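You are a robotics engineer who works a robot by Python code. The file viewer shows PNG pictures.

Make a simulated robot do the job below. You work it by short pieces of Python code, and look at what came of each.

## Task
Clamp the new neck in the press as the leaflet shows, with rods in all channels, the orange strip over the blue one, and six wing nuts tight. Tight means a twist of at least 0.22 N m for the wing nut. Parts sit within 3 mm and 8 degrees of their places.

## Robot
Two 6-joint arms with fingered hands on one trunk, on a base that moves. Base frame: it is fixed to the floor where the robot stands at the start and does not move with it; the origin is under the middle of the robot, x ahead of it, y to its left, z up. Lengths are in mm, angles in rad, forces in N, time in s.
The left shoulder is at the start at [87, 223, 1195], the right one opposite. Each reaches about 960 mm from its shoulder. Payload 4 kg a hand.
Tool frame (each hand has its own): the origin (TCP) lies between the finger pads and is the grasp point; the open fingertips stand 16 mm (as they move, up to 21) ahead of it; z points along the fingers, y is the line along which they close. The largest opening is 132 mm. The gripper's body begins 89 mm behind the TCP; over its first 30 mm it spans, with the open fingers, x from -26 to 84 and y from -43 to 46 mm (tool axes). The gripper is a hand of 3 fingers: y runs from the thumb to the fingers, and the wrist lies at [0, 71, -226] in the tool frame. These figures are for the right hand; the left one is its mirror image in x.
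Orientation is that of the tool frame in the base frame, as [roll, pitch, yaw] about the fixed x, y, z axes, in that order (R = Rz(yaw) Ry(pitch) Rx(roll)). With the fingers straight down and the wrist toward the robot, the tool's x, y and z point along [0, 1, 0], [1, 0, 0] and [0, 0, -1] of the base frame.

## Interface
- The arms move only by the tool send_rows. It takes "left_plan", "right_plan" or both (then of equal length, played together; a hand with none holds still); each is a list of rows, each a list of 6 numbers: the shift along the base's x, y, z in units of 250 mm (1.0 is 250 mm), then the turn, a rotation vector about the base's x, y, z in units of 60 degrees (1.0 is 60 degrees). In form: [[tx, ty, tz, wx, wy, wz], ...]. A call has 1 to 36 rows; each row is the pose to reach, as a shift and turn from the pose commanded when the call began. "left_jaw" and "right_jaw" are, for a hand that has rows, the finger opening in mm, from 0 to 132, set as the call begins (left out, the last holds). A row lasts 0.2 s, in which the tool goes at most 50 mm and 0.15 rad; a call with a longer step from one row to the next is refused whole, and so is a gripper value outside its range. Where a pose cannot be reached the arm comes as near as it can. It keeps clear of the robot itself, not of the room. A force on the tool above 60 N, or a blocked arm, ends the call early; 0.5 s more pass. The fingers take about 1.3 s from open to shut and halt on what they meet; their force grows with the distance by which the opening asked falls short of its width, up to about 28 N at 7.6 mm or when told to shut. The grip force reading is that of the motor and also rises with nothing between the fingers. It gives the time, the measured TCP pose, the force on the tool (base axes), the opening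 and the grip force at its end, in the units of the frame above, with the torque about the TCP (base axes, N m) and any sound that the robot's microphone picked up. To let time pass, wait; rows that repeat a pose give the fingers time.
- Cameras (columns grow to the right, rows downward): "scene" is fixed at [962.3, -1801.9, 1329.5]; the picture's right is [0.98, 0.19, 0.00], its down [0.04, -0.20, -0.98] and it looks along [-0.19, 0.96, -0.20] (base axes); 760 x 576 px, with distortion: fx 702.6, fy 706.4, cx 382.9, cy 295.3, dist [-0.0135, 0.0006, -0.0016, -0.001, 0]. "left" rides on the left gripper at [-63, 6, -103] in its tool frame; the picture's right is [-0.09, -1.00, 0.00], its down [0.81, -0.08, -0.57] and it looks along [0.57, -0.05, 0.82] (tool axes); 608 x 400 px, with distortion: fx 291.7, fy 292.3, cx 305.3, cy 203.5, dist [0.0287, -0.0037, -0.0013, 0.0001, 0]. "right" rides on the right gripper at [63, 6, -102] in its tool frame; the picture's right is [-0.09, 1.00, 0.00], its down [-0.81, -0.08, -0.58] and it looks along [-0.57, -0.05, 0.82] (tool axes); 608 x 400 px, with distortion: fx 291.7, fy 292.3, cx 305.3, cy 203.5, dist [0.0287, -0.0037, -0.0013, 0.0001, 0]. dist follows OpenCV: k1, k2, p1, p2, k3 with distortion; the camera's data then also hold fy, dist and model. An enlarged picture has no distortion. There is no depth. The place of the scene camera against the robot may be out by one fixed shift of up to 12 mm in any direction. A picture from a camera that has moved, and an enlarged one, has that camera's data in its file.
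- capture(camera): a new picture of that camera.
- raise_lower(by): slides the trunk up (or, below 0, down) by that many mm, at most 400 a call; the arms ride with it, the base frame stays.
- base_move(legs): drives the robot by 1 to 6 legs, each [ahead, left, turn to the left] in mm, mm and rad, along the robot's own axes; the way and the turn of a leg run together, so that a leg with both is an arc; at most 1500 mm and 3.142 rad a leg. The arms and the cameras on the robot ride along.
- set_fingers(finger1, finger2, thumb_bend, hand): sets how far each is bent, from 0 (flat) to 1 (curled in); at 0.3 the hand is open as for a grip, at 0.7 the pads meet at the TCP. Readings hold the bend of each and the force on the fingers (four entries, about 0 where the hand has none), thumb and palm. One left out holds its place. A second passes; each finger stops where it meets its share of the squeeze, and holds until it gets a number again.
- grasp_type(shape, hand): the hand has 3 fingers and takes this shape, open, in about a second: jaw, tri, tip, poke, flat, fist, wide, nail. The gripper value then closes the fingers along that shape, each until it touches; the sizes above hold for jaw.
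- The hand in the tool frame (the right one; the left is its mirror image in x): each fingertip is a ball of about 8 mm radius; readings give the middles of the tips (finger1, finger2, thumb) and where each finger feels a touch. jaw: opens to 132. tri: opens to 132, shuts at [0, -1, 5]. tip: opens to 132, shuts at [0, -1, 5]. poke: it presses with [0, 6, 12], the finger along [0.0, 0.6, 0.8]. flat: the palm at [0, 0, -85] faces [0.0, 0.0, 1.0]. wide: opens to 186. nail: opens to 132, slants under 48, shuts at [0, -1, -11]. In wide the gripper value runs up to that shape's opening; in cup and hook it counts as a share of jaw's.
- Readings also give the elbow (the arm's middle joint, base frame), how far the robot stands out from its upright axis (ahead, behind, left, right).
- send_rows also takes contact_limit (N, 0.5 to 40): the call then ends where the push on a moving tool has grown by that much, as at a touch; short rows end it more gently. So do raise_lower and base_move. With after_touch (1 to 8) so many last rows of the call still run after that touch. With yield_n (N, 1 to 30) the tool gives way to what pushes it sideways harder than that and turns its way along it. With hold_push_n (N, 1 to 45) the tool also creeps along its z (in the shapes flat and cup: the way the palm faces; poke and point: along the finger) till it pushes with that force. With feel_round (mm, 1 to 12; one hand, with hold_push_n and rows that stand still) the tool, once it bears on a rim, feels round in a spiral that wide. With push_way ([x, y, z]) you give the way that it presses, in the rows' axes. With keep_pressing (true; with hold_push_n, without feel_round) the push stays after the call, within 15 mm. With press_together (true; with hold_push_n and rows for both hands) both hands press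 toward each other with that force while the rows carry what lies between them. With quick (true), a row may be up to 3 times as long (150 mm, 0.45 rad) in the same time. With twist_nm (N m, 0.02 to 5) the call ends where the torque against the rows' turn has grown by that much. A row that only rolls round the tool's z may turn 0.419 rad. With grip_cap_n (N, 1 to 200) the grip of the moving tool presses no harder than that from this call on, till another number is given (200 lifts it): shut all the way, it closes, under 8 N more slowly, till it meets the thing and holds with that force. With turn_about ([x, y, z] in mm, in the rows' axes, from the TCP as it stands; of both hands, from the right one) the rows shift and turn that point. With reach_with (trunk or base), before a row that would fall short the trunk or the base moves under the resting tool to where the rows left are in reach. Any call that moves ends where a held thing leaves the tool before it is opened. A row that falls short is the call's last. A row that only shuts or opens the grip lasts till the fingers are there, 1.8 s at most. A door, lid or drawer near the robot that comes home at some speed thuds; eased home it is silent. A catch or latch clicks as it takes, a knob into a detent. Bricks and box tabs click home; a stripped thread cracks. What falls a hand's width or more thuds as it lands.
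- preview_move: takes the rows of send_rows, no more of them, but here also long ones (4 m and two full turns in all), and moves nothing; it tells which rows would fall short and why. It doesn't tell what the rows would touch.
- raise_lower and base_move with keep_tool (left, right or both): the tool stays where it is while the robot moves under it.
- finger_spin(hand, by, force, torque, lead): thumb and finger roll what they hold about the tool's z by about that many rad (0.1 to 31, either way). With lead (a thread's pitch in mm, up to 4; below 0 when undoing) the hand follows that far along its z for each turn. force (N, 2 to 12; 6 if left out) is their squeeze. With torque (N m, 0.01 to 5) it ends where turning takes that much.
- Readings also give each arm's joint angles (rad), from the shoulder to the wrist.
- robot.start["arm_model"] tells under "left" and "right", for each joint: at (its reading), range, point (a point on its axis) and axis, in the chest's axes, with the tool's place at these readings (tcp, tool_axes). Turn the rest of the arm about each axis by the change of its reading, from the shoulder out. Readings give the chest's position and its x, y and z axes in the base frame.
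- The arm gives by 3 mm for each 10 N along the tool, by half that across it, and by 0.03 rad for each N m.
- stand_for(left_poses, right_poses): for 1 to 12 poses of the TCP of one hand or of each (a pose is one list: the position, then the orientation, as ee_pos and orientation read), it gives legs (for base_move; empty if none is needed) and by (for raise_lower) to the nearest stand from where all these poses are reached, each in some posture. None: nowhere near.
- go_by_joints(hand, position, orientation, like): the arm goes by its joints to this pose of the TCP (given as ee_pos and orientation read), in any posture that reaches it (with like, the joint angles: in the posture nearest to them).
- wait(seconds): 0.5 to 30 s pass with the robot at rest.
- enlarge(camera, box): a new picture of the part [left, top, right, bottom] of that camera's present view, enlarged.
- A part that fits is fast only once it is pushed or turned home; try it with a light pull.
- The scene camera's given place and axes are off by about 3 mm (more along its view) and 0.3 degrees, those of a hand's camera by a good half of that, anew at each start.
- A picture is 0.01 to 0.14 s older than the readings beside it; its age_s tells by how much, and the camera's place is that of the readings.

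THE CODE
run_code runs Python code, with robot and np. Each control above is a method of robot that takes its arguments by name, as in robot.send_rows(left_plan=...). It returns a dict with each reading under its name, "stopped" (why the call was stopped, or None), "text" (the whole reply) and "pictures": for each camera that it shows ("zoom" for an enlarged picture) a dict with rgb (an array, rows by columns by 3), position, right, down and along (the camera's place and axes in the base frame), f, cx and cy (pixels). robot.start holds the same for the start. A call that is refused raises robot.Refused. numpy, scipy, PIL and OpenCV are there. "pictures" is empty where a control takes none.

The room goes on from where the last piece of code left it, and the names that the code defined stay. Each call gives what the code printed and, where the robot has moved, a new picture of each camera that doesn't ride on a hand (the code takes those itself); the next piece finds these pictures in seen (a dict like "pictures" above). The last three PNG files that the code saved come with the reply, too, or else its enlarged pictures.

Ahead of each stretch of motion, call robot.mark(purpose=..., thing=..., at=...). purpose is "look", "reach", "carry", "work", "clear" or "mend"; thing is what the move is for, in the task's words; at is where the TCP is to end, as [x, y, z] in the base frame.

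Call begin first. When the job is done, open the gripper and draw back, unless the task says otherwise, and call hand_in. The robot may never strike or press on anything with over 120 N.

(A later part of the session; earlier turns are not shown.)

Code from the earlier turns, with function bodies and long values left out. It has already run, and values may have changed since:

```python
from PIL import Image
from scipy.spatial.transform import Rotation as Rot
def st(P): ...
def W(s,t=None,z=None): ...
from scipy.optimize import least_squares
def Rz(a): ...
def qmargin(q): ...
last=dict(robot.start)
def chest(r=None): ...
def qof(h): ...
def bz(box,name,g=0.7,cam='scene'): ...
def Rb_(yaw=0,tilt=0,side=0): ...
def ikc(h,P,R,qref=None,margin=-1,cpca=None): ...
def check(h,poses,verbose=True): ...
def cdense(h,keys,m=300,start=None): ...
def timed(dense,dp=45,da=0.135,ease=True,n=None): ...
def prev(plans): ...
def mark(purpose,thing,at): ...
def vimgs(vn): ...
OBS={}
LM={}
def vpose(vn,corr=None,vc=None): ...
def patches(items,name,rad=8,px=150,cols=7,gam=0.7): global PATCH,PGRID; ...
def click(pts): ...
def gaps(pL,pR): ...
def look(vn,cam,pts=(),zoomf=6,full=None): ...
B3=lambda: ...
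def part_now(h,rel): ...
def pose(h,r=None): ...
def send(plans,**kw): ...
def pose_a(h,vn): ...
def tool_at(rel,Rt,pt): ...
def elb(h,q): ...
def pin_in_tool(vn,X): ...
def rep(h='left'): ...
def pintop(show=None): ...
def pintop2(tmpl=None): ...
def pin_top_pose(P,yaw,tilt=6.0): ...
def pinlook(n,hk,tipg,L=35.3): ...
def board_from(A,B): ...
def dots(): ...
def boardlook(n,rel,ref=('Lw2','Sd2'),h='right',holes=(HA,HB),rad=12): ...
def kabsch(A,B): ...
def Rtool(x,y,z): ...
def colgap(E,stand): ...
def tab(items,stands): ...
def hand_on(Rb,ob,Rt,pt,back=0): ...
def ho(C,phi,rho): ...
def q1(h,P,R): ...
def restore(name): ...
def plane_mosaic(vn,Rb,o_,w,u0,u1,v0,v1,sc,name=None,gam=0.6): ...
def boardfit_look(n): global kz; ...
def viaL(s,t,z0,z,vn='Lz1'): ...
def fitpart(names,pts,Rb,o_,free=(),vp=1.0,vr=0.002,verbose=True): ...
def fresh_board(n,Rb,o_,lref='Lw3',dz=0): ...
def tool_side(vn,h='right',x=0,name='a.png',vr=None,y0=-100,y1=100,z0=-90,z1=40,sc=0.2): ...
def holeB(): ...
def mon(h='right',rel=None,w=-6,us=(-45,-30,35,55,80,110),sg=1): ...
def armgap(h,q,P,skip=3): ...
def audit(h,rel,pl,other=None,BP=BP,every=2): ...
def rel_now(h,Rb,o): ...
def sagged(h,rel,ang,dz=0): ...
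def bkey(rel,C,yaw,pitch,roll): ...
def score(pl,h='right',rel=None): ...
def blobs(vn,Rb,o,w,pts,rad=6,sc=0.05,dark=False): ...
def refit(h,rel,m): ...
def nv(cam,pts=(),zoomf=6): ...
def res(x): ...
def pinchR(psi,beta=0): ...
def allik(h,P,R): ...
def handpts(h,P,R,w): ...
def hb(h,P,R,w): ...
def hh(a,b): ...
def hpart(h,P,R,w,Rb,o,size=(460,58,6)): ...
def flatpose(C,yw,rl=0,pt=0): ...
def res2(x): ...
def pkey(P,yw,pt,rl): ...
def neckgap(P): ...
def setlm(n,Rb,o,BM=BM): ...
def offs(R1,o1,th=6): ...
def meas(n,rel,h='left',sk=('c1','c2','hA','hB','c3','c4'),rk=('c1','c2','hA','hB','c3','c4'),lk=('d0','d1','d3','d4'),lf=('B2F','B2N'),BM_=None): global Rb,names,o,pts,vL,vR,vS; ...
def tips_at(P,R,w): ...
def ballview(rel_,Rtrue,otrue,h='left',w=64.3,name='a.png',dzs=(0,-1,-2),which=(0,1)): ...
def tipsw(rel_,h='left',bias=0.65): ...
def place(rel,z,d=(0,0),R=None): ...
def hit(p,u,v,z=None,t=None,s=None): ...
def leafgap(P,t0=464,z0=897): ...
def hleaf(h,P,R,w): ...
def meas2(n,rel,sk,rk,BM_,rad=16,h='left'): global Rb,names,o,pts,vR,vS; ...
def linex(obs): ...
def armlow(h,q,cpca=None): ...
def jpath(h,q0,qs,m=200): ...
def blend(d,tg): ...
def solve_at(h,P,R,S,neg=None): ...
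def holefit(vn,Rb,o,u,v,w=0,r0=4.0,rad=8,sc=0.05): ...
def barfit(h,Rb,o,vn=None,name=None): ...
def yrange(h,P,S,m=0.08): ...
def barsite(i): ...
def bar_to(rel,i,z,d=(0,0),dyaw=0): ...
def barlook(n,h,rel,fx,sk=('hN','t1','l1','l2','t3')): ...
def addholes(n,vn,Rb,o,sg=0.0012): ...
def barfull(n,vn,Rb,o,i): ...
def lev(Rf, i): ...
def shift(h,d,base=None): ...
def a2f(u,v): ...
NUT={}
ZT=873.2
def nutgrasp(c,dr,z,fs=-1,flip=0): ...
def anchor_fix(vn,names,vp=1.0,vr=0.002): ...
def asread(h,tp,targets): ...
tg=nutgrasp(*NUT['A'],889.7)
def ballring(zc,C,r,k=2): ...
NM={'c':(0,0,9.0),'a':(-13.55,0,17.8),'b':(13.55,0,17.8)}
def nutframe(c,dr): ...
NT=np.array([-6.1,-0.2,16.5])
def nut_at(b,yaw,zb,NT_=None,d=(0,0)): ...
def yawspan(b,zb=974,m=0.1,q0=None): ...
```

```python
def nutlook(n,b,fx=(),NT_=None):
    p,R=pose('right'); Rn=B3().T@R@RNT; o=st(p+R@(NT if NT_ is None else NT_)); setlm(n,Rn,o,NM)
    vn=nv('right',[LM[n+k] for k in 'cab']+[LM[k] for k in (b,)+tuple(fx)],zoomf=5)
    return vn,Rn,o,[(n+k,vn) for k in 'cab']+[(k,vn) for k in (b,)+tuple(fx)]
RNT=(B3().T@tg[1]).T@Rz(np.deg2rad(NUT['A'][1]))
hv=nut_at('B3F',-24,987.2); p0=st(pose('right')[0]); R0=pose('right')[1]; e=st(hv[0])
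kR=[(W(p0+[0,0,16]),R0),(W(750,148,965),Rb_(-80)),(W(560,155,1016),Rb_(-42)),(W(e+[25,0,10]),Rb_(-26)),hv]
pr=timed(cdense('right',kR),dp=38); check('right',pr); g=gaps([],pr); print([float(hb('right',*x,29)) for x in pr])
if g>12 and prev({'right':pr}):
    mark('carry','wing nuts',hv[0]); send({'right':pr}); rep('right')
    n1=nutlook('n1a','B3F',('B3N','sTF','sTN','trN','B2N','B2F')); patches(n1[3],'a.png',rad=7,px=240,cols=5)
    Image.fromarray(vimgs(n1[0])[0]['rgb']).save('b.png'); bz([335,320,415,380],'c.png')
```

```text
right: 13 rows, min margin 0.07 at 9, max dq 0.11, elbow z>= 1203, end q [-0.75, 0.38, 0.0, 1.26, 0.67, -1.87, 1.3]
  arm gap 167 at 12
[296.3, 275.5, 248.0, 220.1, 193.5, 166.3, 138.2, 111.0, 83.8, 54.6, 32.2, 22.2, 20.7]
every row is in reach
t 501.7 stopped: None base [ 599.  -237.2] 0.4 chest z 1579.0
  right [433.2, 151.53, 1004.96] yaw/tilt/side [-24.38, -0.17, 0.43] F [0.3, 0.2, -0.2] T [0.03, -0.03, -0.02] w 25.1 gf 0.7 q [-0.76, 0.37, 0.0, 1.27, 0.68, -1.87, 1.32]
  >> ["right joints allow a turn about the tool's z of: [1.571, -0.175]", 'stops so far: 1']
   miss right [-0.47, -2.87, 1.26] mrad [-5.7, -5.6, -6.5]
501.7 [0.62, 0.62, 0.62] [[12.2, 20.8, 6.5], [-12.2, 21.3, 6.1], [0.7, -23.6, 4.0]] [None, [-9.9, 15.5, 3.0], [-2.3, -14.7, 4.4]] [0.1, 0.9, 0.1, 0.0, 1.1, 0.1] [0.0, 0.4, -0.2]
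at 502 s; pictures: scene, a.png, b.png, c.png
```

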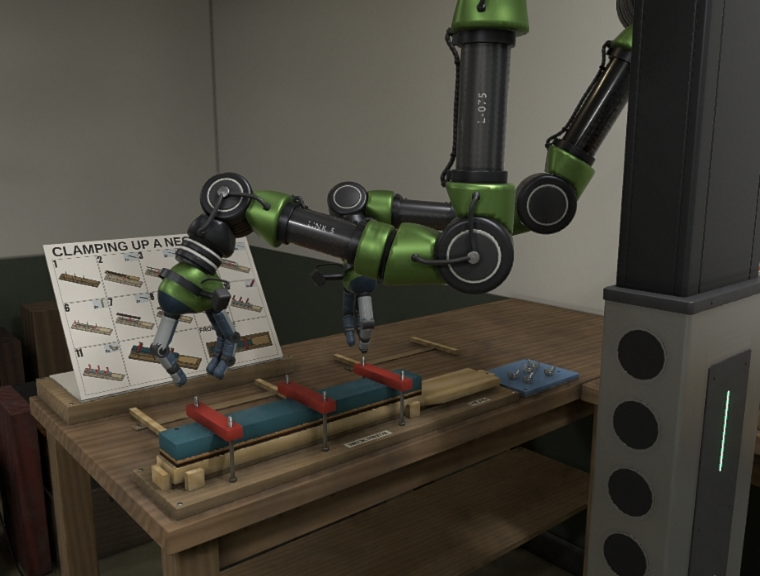

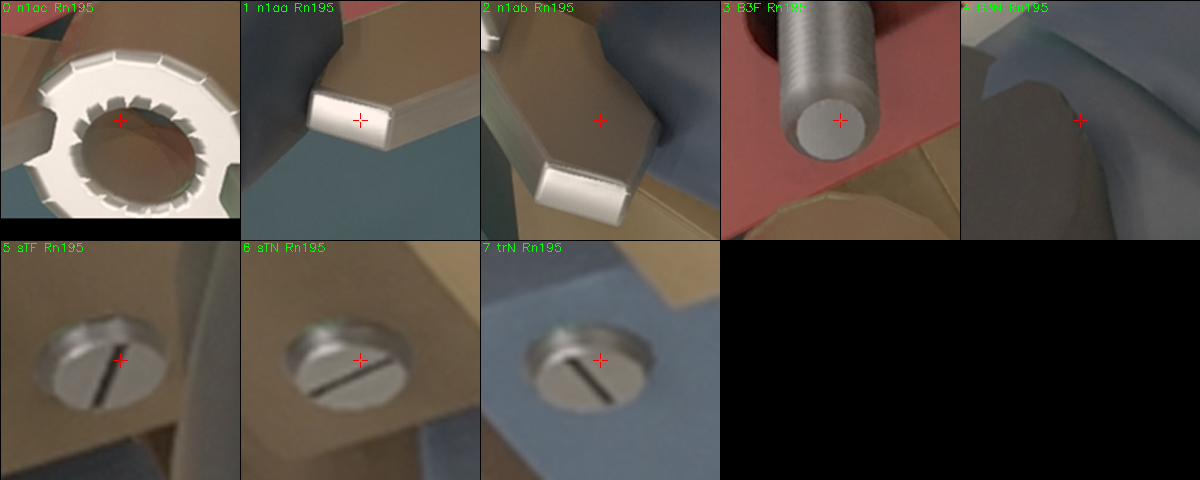

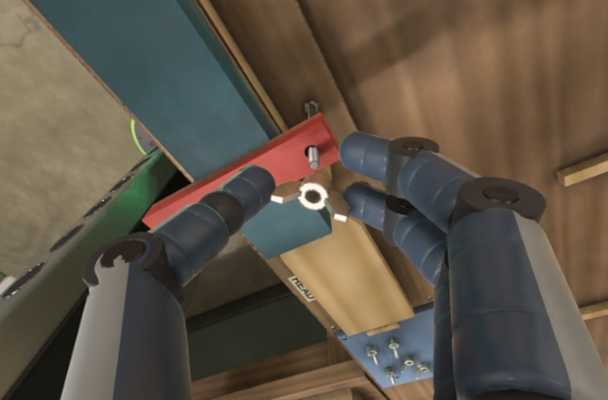

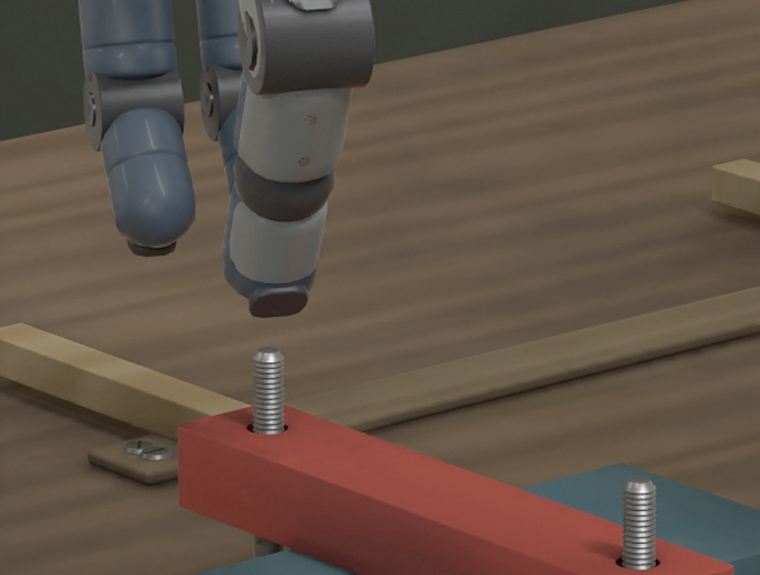

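```python
click([(139,155),(350,120),(582,196),(831,129),(109,376),(352,378),(590,381)])
anchor_fix(n1[0],('B3F','sTF','sTN','trN'))
def nutfit(n,vn,Rn,o,sp=(3,3,1.5),sr=(0.15,0.1,0.3)):
    c,Rc=vpose(vn); O=[(np.array(NM[k],float),*OBS[(n+k,vn)]) for k in NM if (n+k,vn) in OBS]
    def rs(x):
        R=Rn@Rot.from_rotvec(x[3:]).as_matrix(); r=[]
        for a,xy,sg in O:
            Y=Rc.T@(W(R@(a-[0,0,12])+o+Rn@[0,0,12]+x[:3])-c); r+=list((Y[:2]/Y[2]-xy)/(0.08/Y[2]))
        return np.r_[r,x[:3]/sp,x[3:]/sr]
    so=least_squares(rs,np.zeros(6)); x=so.x; R=Rn@Rot.from_rotvec(x[3:]).as_matrix(); o2=o+Rn@[0,0,12]+x[:3]-R@[0,0,12]
    cov=np.sqrt(np.diag(np.linalg.inv(so.jac.T@so.jac)))
    print('nut base',o2.round(2).tolist(),'rot about wing/normal/axis deg',np.rad2deg(x[3:]).round(1).tolist(),'res',so.fun[:-6].round(1).tolist(),'sd',cov[:3].round(2).tolist(),np.rad2deg(cov[3:]).round(1).tolist())
    return R,o2
tp=pose_a('right',n1[0]); Rn0=B3().T@tp[1]@RNT; o0=st(tp[0]+tp[1]@NT); print('expected',o0.round(2))
Rn1,on1=nutfit('n1a',n1[0],Rn0,o0)
print('in tool',(tp[1].T@(W(on1)-tp[0])).round(2)); 
for a in ((-17,0,12),(17,0,12)): print((tp[1].T@(W(Rn1@a+on1)-tp[0])).round(1))
bz([220,130,440,275],'b.png',cam='right')
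```

```text
Rn195 4 pts [0.05, -0.54, 0.01] [1.7, 0.4, 0.0] res [0.1, 0.1, 0.4, -0.0, -0.5, 0.1, 0.0, -0.4]
expected [438.6 149.4 988.2]
nut base [440.58, 151.95, 991.13] rot about wing/normal/axis deg [3.8, -13.4, -1.6] res [-0.4, -0.1, 0.5, 0.1, -0.1, -0.1] sd [0.25, 0.15, 0.4] [0.8, 0.8, 0.7]
in tool [-6.8  2.9 13.6]
[ -2.3 -15.9   5.8]
[-11.5  15.9  -2. ]
at 502 s; pictures: b.png
```

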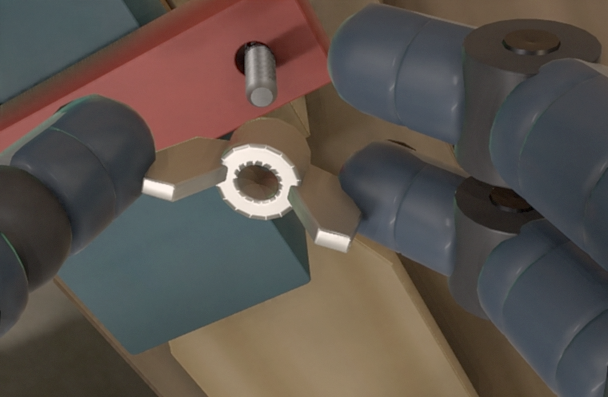

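```python
relN=(tp,Rn1,on1)
def nut_to(rel,b,dirdeg,zb,d=(0,0),keep=0.0):
    "tool pose (true) that holds the nut level over bolt b with its wings along dirdeg"
    c=st(LM[b]); return tool_at(rel,Rz(np.deg2rad(dirdeg)),[c[0]+d[0],c[1]+d[1],zb])
d0=np.rad2deg(np.arctan2(Rn1[1,0],Rn1[0,0])); print(d0)
q=qof('right')
for dd in range(70,-70,-10):
    P=nut_to(relN,'B3F',dd,974); q2=ikc('right',*P,q)
    if q2 is not None: q=q2; print(dd,st(P[0]).round(1),q.round(2).tolist(),round(qmargin(q),2))
```

```text
49.65817877540056
70 [432.3 152.7 987.9] [-0.71, 0.6, 0.0, 0.79, 0.7, -2.04, 0.9] -0.03
60 [432.6 153.9 987.9] [-0.69, 0.53, 0.0, 0.91, 0.79, -1.97, 1.06] 0.03
50 [433.1 155.  987.9] [-0.67, 0.46, 0.0, 1.02, 0.86, -1.89, 1.2] 0.12
40 [433.7 156.  987.9] [-0.65, 0.39, 0.0, 1.12, 0.9, -1.79, 1.33] 0.21
30 [434.5 156.9 987.9] [-0.63, 0.33, 0.0, 1.22, 0.93, -1.69, 1.46] 0.32
20 [435.5 157.6 987.9] [-0.63, 0.26, 0.0, 1.31, 0.94, -1.57, 1.58] 0.44
10 [436.6 158.1 987.9] [-0.63, 0.2, 0.0, 1.4, 0.93, -1.44, 1.7] 0.57
0 [437.7 158.5 987.9] [-0.64, 0.14, 0.0, 1.47, 0.9, -1.3, 1.83] 0.71
-10 [438.9 158.6 987.9] [-0.66, 0.09, 0.0, 1.54, 0.84, -1.16, 1.98] 0.85
-20 [440.1 158.6 987.9] [-0.69, 0.04, 0.0, 1.6, 0.75, -1.02, 2.14] 0.86
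-30 [441.3 158.3 987.9] [-0.73, -0.0, 0.0, 1.64, 0.62, -0.89, 2.35] 0.65
-40 [442.4 157.8 987.9] [-0.78, -0.03, 0.0, 1.67, 0.42, -0.78, 2.62] 0.39
-50 [443.4 157.2 987.9] [-0.84, -0.05, 0.0, 1.69, 0.16, -0.71, 2.94] 0.06
-60 [444.3 156.4 987.9] [-0.9, -0.05, 0.0, 1.7, -0.13, -0.71, 3.3] -0.3
at 502 s; pictures: none, as the robot has not moved
```

```python
t1=nut_to(relN,'B3F',49,981); t2=nut_to(relN,'B3F',49,976)
pr=asread('right',tp,timed(cdense('right',[t1,t2],start=tp),n=4)); check('right',pr)
mark('carry','wing nuts',t2[0]); send({'right':pr}); rep('right')
def nutlook2(n,b,rel,fx=()):
    Rn,o=part_now('right',rel); setlm(n,Rn,o,NM)
    vn=nv('right',[LM[n+k] for k in 'cab']+[LM[k] for k in tuple(fx)],zoomf=5)
    return vn,Rn,o,[(n+k,vn) for k in 'cab']+[(k,vn) for k in tuple(fx)]
n1=nutlook2('n1b','B3F',relN,('B3N','sTF','sTN','trN','b3F')); patches(n1[3],'a.png',rad=7,px=240,cols=5)
bz([220,110,440,255],'b.png',cam='right'); bz([335,325,395,370],'c.png')
```

```text
right: 4 rows, min margin 0.10 at 2, max dq 0.08, elbow z>= 1247, end q [-0.66, 0.45, 0.0, 1.04, 0.86, -1.89, 1.22]
t 503.1 stopped: None base [ 599.1 -237.1] 0.4 chest z 1579.0
  right [432.19, 157.35, 989.35] yaw/tilt/side [-25.08, -14.15, 0.18] F [0.7, -0.1, -0.7] T [-0.0, -0.03, 0.01] w 25.2 gf 0.6 q [-0.66, 0.46, 0.0, 1.02, 0.86, -1.89, 1.21]
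  >> ["right joints allow a turn about the tool's z of: [1.745, -0.175]", 'stops so far: 1']
   miss right [-1.03, 2.92, -0.79] mrad [-2.8, 3.9, 5.8]
503.1 [0.62, 0.62, 0.62] [[12.2, 20.8, 6.5], [-12.2, 21.3, 6.1], [0.7, -23.6, 4.0]] [None, [-9.7, 15.8, 3.8], [-1.9, -15.1, 4.4]] [0.1, 1.0, 0.1, 0.0, 1.1, 0.0] [0.5, 0.5, -0.7]
at 503 s; pictures: scene, a.png, b.png, c.png
```

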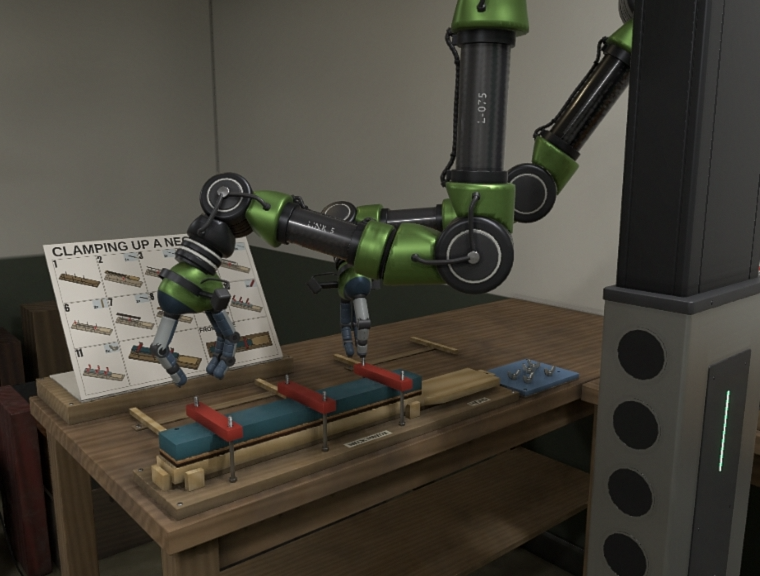

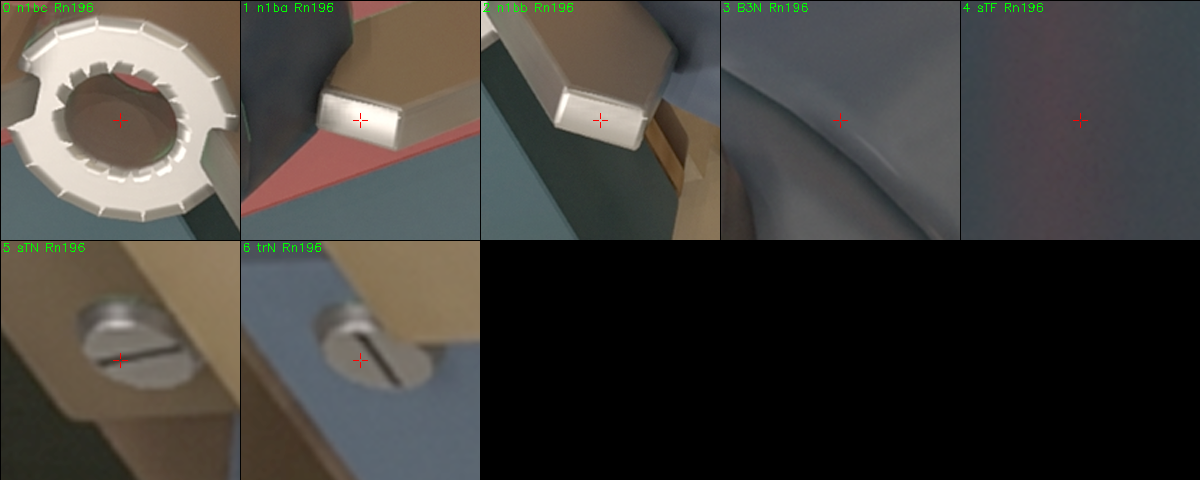

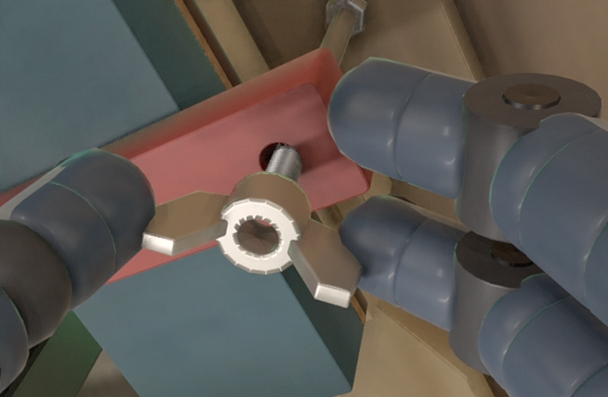

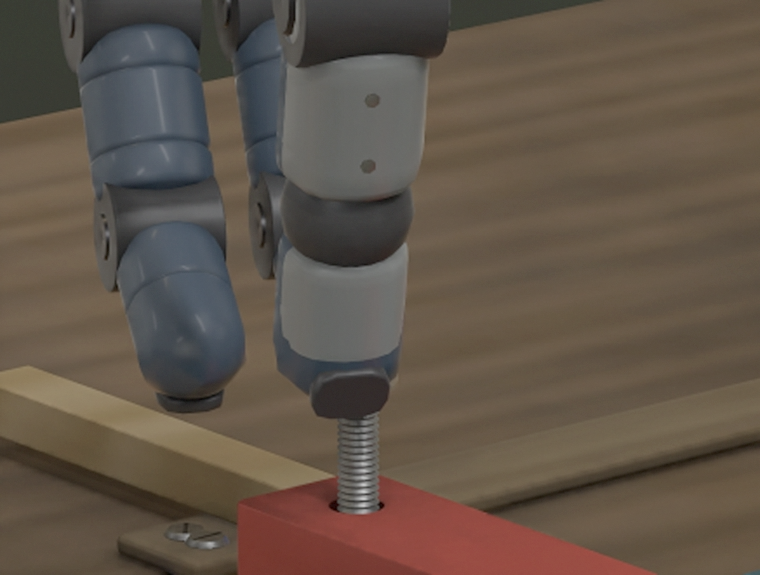

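```python
click([(121,120),(360,120),(599,120),(139,357),(378,360)])
vP='Rn195'; I3=np.eye(3)
def holeobs(lm,vn,z=959.0,c=None,sg=0.0008):
    c=st(LM[lm]) if c is None else c
    a=holefit(vn,I3,np.array([c[0],c[1],z]),0,0,rad=7); X=W(c[0]+a[0],c[1]+a[1],z); o,Rc=vpose(vn); Y=Rc.T@(X-o); OBS[(lm,vn)]=(Y[:2]/Y[2],sg); return X,a
X,a=holeobs('h3F',vP,c=st(LM['B3F'])); LM['h3F']=X; print(st(X).round(2),a)
look(n1[0],'right',[X],5); X2,a2_=holeobs('h3F',n1[0]); print(st(X2).round(2),a2_)
ims=[plane_mosaic(v,I3,np.array([439.2,151.7,959.]),0,-20,20,-20,20,0.08) for v in (vP,n1[0])]
Image.fromarray(np.hstack(ims)).save('a.png')
Image.fromarray(np.hstack([vimgs(v)[0]['rgb'] for v in (vP,n1[0])])).save('b.png')
```

```text
[438.1 150.9 959. ] [-1.  -0.9  3.9]
[438.  152.2 959. ] [-0.1  1.3  3.9]
at 503 s; pictures: a.png, b.png
```

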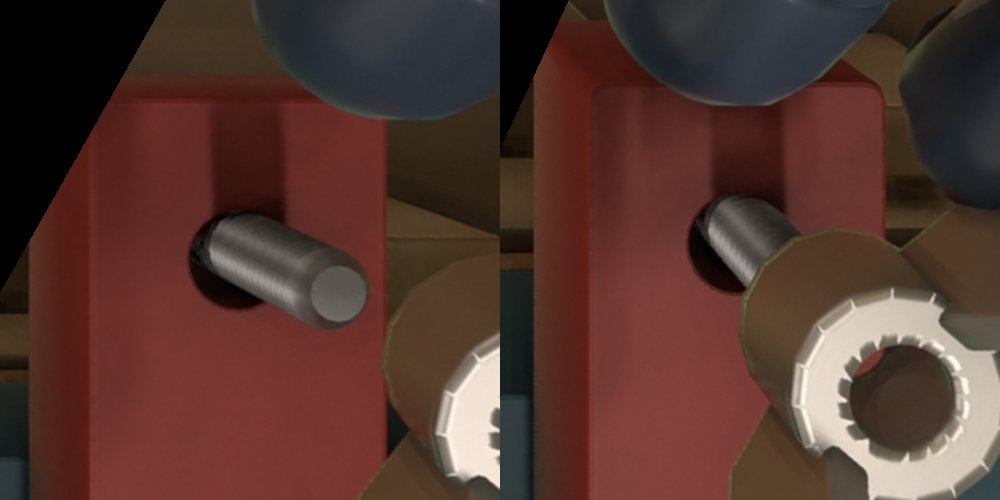

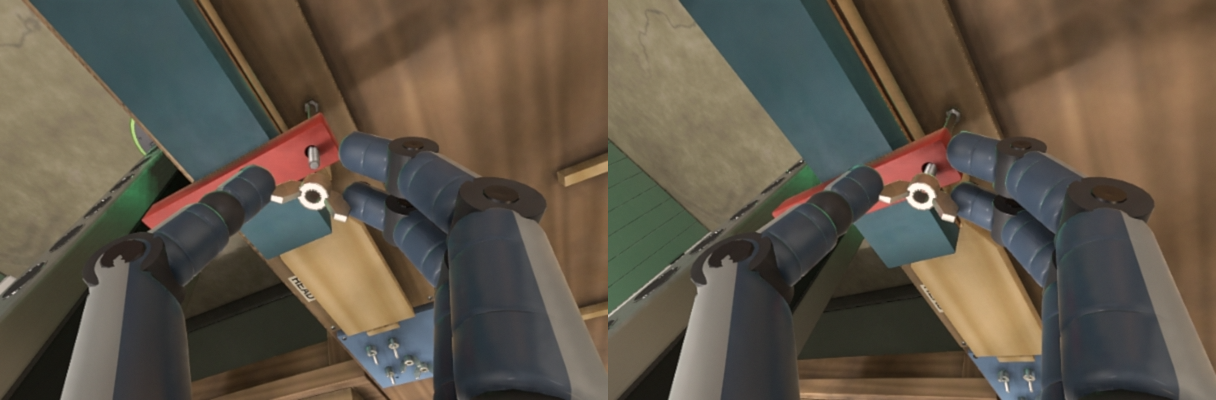

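```python
anchor_fix(n1[0],('h3F','sTN','trN'))
tp=pose_a('right',n1[0]); Rn,o=n1[1],n1[2]
(p0,R0),Rp,pp=relN; D=B3().T@tp[1]@R0.T@B3(); Rn,o=D@Rp,D@(pp-st(p0))+st(tp[0]); print(o.round(2),Rn[:,2].round(3))
Rn1b,on1b=nutfit('n1b',n1[0],Rn,o,sp=(0.3,0.3,0.3)); print(Rn1b[:,2].round(3),st(LM['B3F']).round(2),st(tp[0]).round(2),st(t2[0]).round(2))
```

```text
Rn196 3 pts [-0.21, 1.12, 0.37] [0.4, -0.3, -0.6] res [-0.2, 0.2, -0.1, 0.2, 0.2, -0.3]
[438.2 152.8 975.7] [0. 0. 1.]
nut base [438.3, 152.97, 975.71] rot about wing/normal/axis deg [0.2, -0.7, 0.6] res [0.0, -0.0, -0.1, -0.0, 0.1, 0.0] sd [0.12, 0.13, 0.21] [0.8, 0.8, 0.7]
[-0. -0.  1.] [439.2 151.7 973.9] [432.2 156.2 989.6] [433.1 155.1 989.9]
at 503 s; pictures: none, as the robot has not moved
```

```python
relN=(tp,Rn1b,on1b)
send({'right':[shift('right',[0.9,-1.3,-0.3]),shift('right',[0.9,-1.3,-0.6]),shift('right',[0.9,-1.3,-2.2]),shift('right',[0.9,-1.3,-3.6])]}); rep('right')
def nutlook3(n,rel,hole,fx=('sTN','trN','sTF')):
    a=nutlook2(n,None,rel,fx); look(a[0],'right',[LM[hole]],5); print('hole',holeobs(hole,a[0])[1].round(2)); return a
n1=nutlook3('n1c',relN,'h3F'); patches(n1[3],'a.png',rad=7,px=240,cols=5)
bz([220,110,440,255],'b.png',cam='right'); bz([335,325,395,370],'c.png')
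```

```text
t 504.7 stopped: None base [ 599.1 -237.1] 0.4 chest z 1579.0
  right [432.82, 154.22, 985.38] yaw/tilt/side [-25.1, -14.13, 0.22] F [-0.2, 0.2, 0.4] T [0.04, 0.0, -0.02] w 25.2 gf 0.2 q [-0.66, 0.46, 0.0, 1.01, 0.86, -1.88, 1.2]
  >> ["right joints allow a turn about the tool's z of: [1.745, -0.175]", 'stops so far: 1']
   miss right [-0.27, -1.83, -0.37] mrad [-0.0, -0.8, -0.1]
504.7 [0.62, 0.62, 0.62] [[12.2, 20.8, 6.5], [-12.2, 21.3, 6.1], [0.7, -23.6, 4.0]] [None, [-10.6, 14.6, 2.9], [-2.2, -14.7, 4.2]] [0.0, 1.1, 0.0, 0.0, 1.0, 0.0] [-0.3, 0.0, 0.4]
hole [ 0.1 -1.   4. ]
at 505 s; pictures: scene, a.png, b.png, c.png
```

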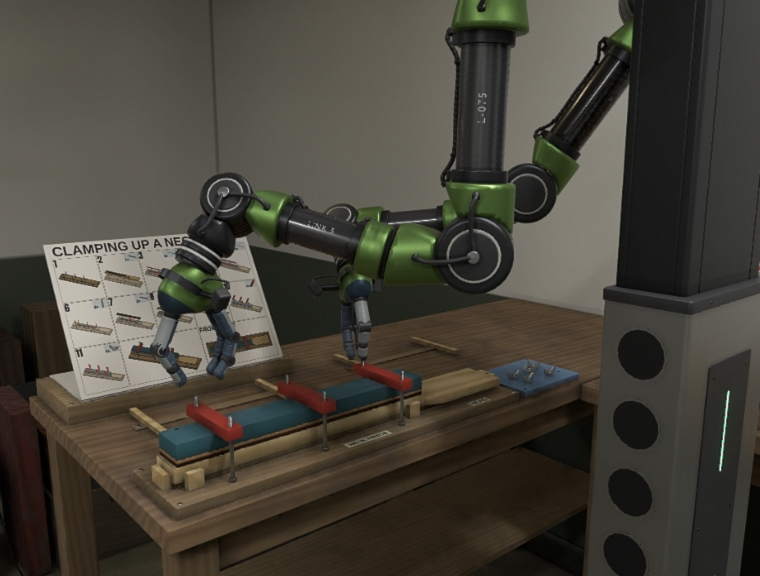

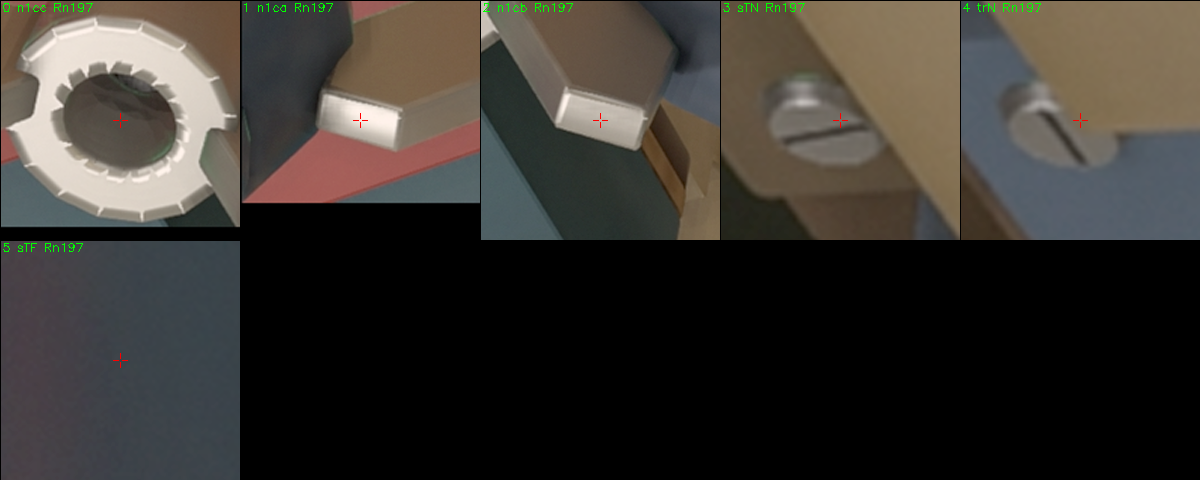

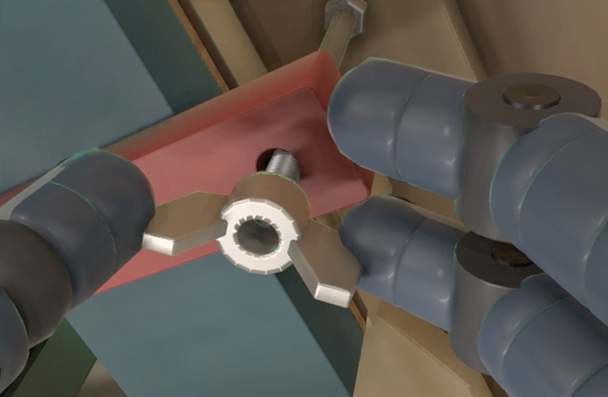

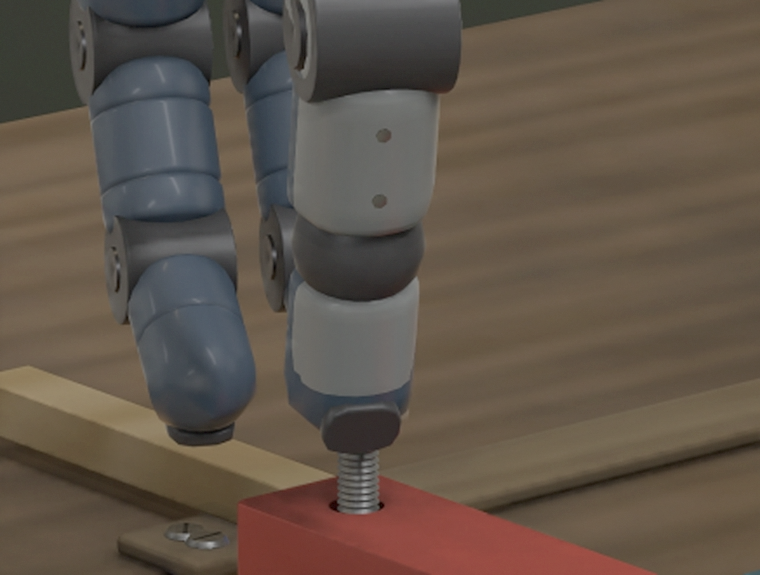

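```python
click([(119,120),(360,120),(599,120),(825,135),(1063,138)])
def nutstate(n,a,rel,hole,b,fx=('sTN','trN','sTF'),sp=(0.5,0.5,0.5)):
    anchor_fix(a[0],(hole,)+tuple(fx)); tp=pose_a('right',a[0]); (p0,R0),Rp,pp=rel; D=B3().T@tp[1]@R0.T@B3(); Rn,o=D@Rp,D@(pp-st(p0))+st(tp[0])
    print('as held before',o.round(2).tolist()); R2,o2=nutfit(n,a[0],Rn,o,sp=sp); print('off bolt',(o2-st(LM[b])).round(2).tolist(),'axis',R2[:,2].round(3).tolist(),'dir',np.rad2deg(np.arctan2(R2[1,0],R2[0,0])).round(1))
    return (tp,R2,o2)
relN=nutstate('n1c',n1,relN,'h3F','B3F')
```

```text
Rn197 3 pts [0.28, -0.77, 0.3] [1.1, 0.5, -0.4] res [0.1, 0.1, -0.2, 0.2, 0.3, -0.3]
as held before [439.15, 151.7, 970.85]
nut base [439.17, 151.58, 970.74] rot about wing/normal/axis deg [0.0, 0.1, -0.2] res [0.1, -0.0, -0.2, -0.0, 0.2, 0.0] sd [0.16, 0.17, 0.29] [0.8, 0.8, 0.7]
off bolt [0.01, -0.16, -3.17] axis [-0.001, -0.007, 1.0] dir 49.8
at 505 s; pictures: none, as the robot has not moved
```

```python
mark('work','wing nuts',W(433,155,983))
send({'right':[shift('right',[0,0.1,-1.2]),shift('right',[0,0.1,-2.4]),shift('right',[0,0.1,-2.4]),shift('right',[0,0.1,-2.4])]}); rep('right')
n1=nutlook3('n1d',relN,'h3F'); patches(n1[3],'a.png',rad=7,px=240,cols=5)
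bz([220,110,440,255],'b.png',cam='right'); bz([335,325,395,370],'c.png')
```

```text
t 505.5 stopped: None base [ 599.1 -237.1] 0.4 chest z 1579.0
  right [433.14, 154.63, 982.66] yaw/tilt/side [-25.04, -14.2, 0.17] F [0.5, 0.2, -0.5] T [0.01, 0.01, 0.01] w 25.2 gf 0.2 q [-0.66, 0.46, 0.0, 1.0, 0.86, -1.87, 1.2]
  >> ["right joints allow a turn about the tool's z of: [1.745, -0.349]", 'stops so far: 1']
   miss right [0.32, 0.31, -0.32] mrad [-0.7, 1.3, 0.7]
505.5 [0.62, 0.62, 0.62] [[12.2, 20.8, 6.5], [-11.4, 21.8, 6.3], [0.7, -23.6, 4.0]] [None, [-10.1, 15.1, 3.8], [-1.6, -14.9, 3.8]] [0.0, 0.9, 0.1, 0.1, 1.0, 0.1] [0.2, 0.5, -0.5]
hole [-0.9  0.1  3.9]
at 506 s; pictures: scene, a.png, b.png, c.png
```

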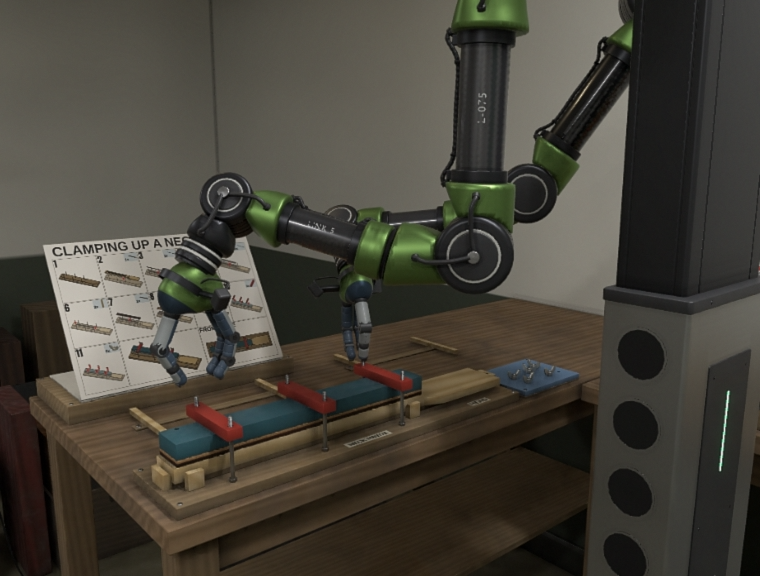

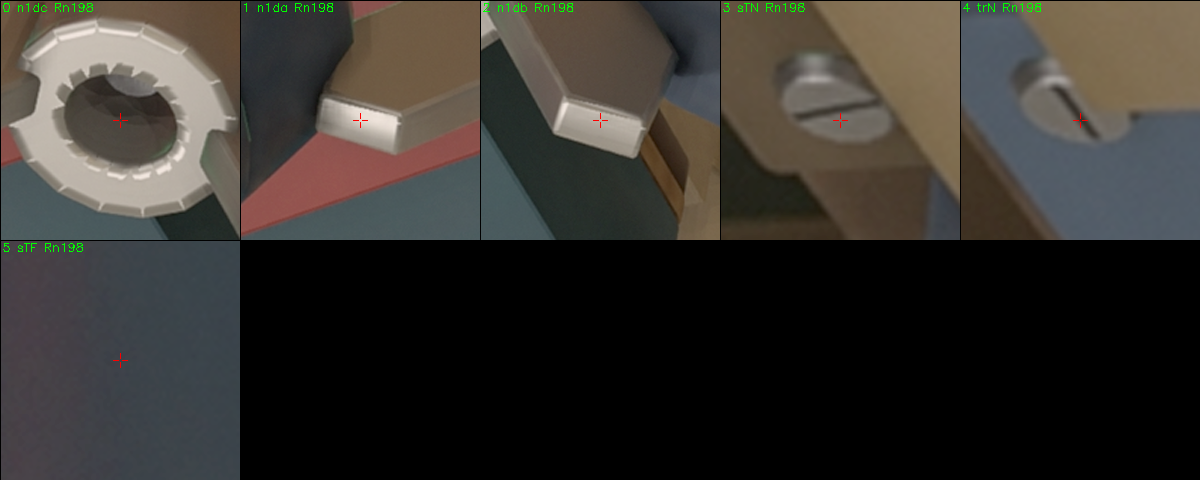

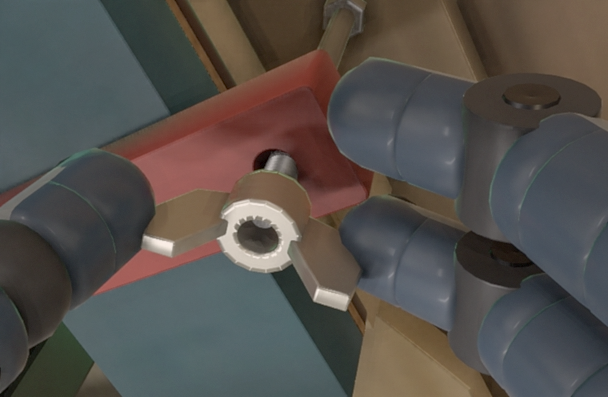

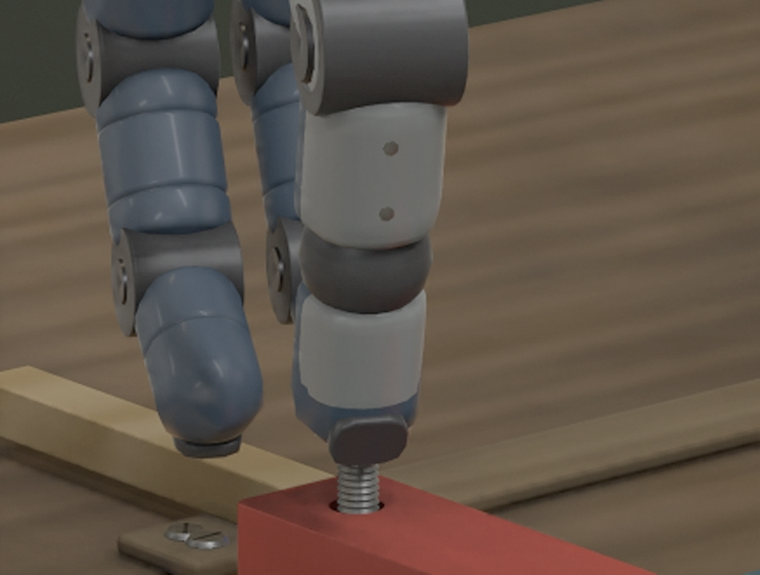

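```python
click([(121,120),(360,124),(598,127),(836,109),(1075,113)])
relN=nutstate('n1d',n1,relN,'h3F','B3F')
```

```text
Rn198 3 pts [0.77, 0.23, 0.26] [0.1, -0.0, -0.1] res [0.1, 0.2, -0.1, 0.4, 0.1, -0.5]
as held before [440.07, 151.23, 968.82]
nut base [439.76, 151.64, 968.87] rot about wing/normal/axis deg [2.9, -0.3, -0.3] res [0.0, 0.0, -0.1, -0.0, 0.0, -0.0] sd [0.16, 0.17, 0.29] [0.8, 0.8, 0.8]
off bolt [0.6, -0.1, -5.04] axis [0.035, -0.043, 0.998] dir 49.5
at 506 s; pictures: none, as the robot has not moved
```

```python
send({'right':[shift('right',[-0.8,0.45,-1.0]),shift('right',[-0.8,0.45,-2.5]),shift('right',[-0.8,0.45,-3.8]),shift('right',[-0.8,0.45,-3.8])]}); rep('right')
n1=nutlook3('n1e',relN,'h3F'); patches(n1[3],'a.png',rad=7,px=240,cols=5)
bz([220,110,440,255],'b.png',cam='right'); bz([335,325,395,370],'c.png')
```

```text
t 506.5 stopped: None base [ 599.1 -237.1] 0.4 chest z 1579.0
  right [432.85, 155.45, 979.3] yaw/tilt/side [-25.09, -14.09, 0.34] F [-1.0, -0.5, 0.4] T [-0.0, -0.03, 0.01] w 25.0 gf 0.3 q [-0.66, 0.47, 0.0, 0.98, 0.86, -1.87, 1.18]
  >> ["right joints allow a turn about the tool's z of: [1.745, -0.349]", 'stops so far: 1']
   miss right [0.51, 0.37, 0.43] mrad [0.4, -3.4, -0.1]
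506.5 [0.62, 0.61, 0.62] [[12.2, 20.8, 6.5], [-11.4, 21.8, 6.3], [0.7, -23.6, 4.0]] [None, [-9.3, 15.3, 4.7], [-2.0, -14.6, 3.2]] [0.1, 0.8, 0.1, 0.0, 0.9, 0.0] [-0.2, -1.1, 0.4]
hole [1.1 0.9 3.7]
at 506 s; pictures: scene, a.png, b.png, c.png
```

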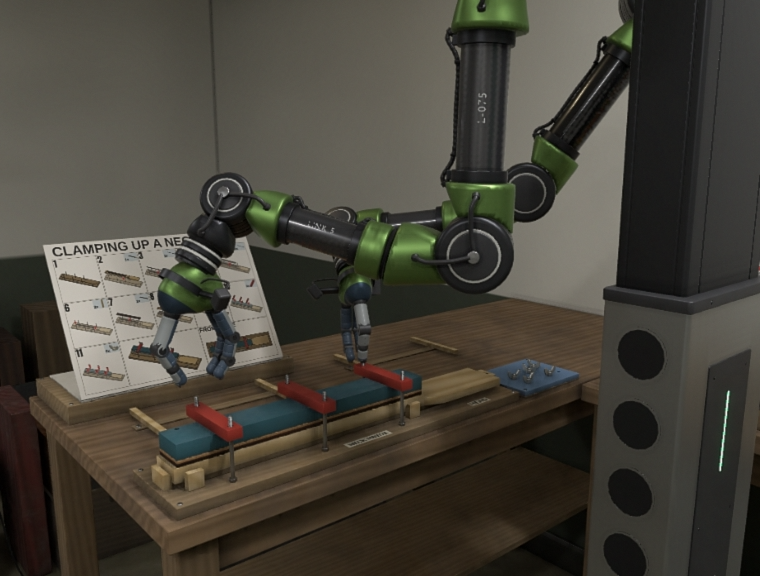

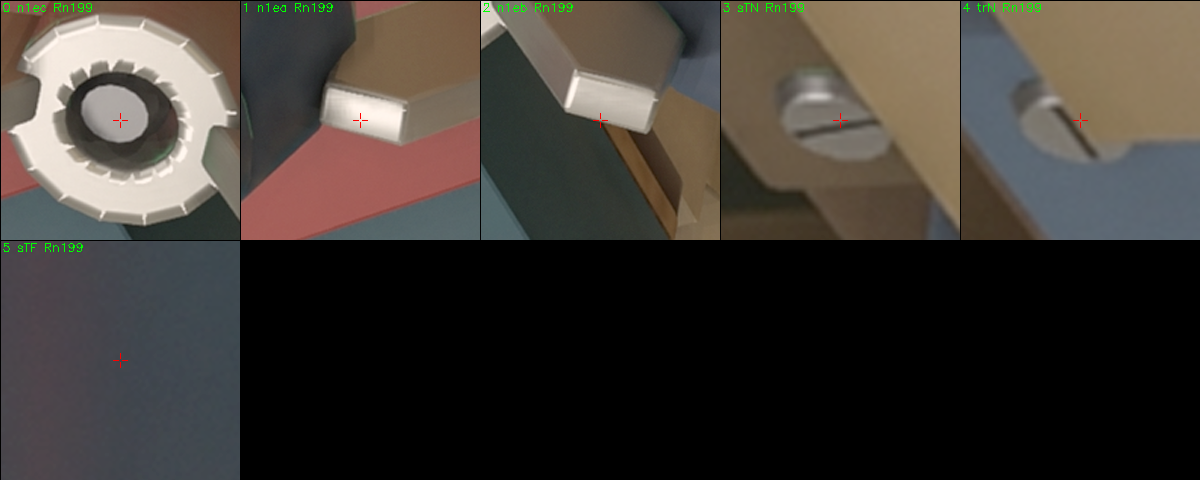

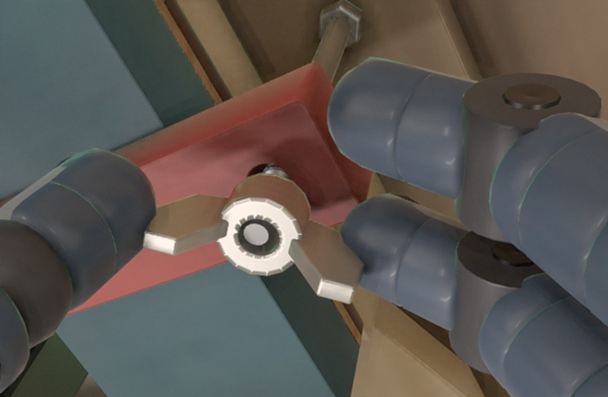

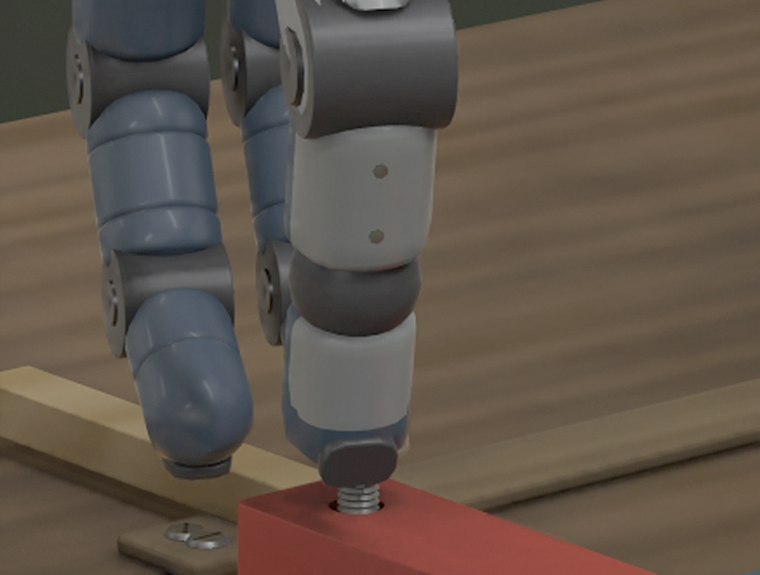

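```python
send({'right':[pose('right')]*2},right_jaw=50); rep('right'); print(last['text'][-400:])
n1=nutlook3('n1f',relN,'h3F'); 
for k in 'cab': LM['n1f'+k]=LM['n1f'+k]-[0,0,4]
patches(n1[3]+[('B3F',n1[0])],'a.png',rad=9,px=240,cols=5)
bz([220,110,440,255],'b.png',cam='right'); bz([335,335,395,380],'c.png')
```

```text
t 507.8 stopped: None base [ 599.1 -237.1] 0.4 chest z 1579.0
  right [432.82, 155.62, 979.17] yaw/tilt/side [-25.11, -14.07, 0.32] F [0.3, 0.6, 0.7] T [0.02, -0.01, 0.0] w 49.4 gf 0.0 q [-0.66, 0.47, 0.0, 0.98, 0.86, -1.86, 1.18]
  >> ["right joints allow a turn about the tool's z of: [1.745, -0.349]", 'stops so far: 1']
   miss right [-0.02, 0.16, -0.13] mrad [0.5, 0.1, -0.4]
507.8 [0.55, 0.55, 0.55] [[12.3, 32.9, 6.0], [-11.9, 32.6, 5.1], [0.0, -35.0, 5.0]] None [0.0, 0.0, 0.1, 0.0, 0.1, 0.1] [-0.3, 0.6, 0.7]
5, -1.864, 1.185]
right_elbow: [968.5, -522.4, 1260.6]
right joints allow a turn about the tool's z of: [1.745, -0.349]
trunk travel left (down, up): [-832.0, 8.0]
robot x, y, heading: [1100.7, -744.6, 2.477]
stands out: [570.0, 290.0, 565.0, 319.0]
chest position: [1096.7, -745.5, 1579.0]
chest axes: [[-0.7853, 0.6192, -0.0019], [-0.6192, -0.7853, -0.0012], [-0.0022, 0.0002, 1.0]]
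stops so far: 1
hole [ 4.1 -3.2  3.7]
at 508 s; pictures: scene, a.png, b.png, c.png
```

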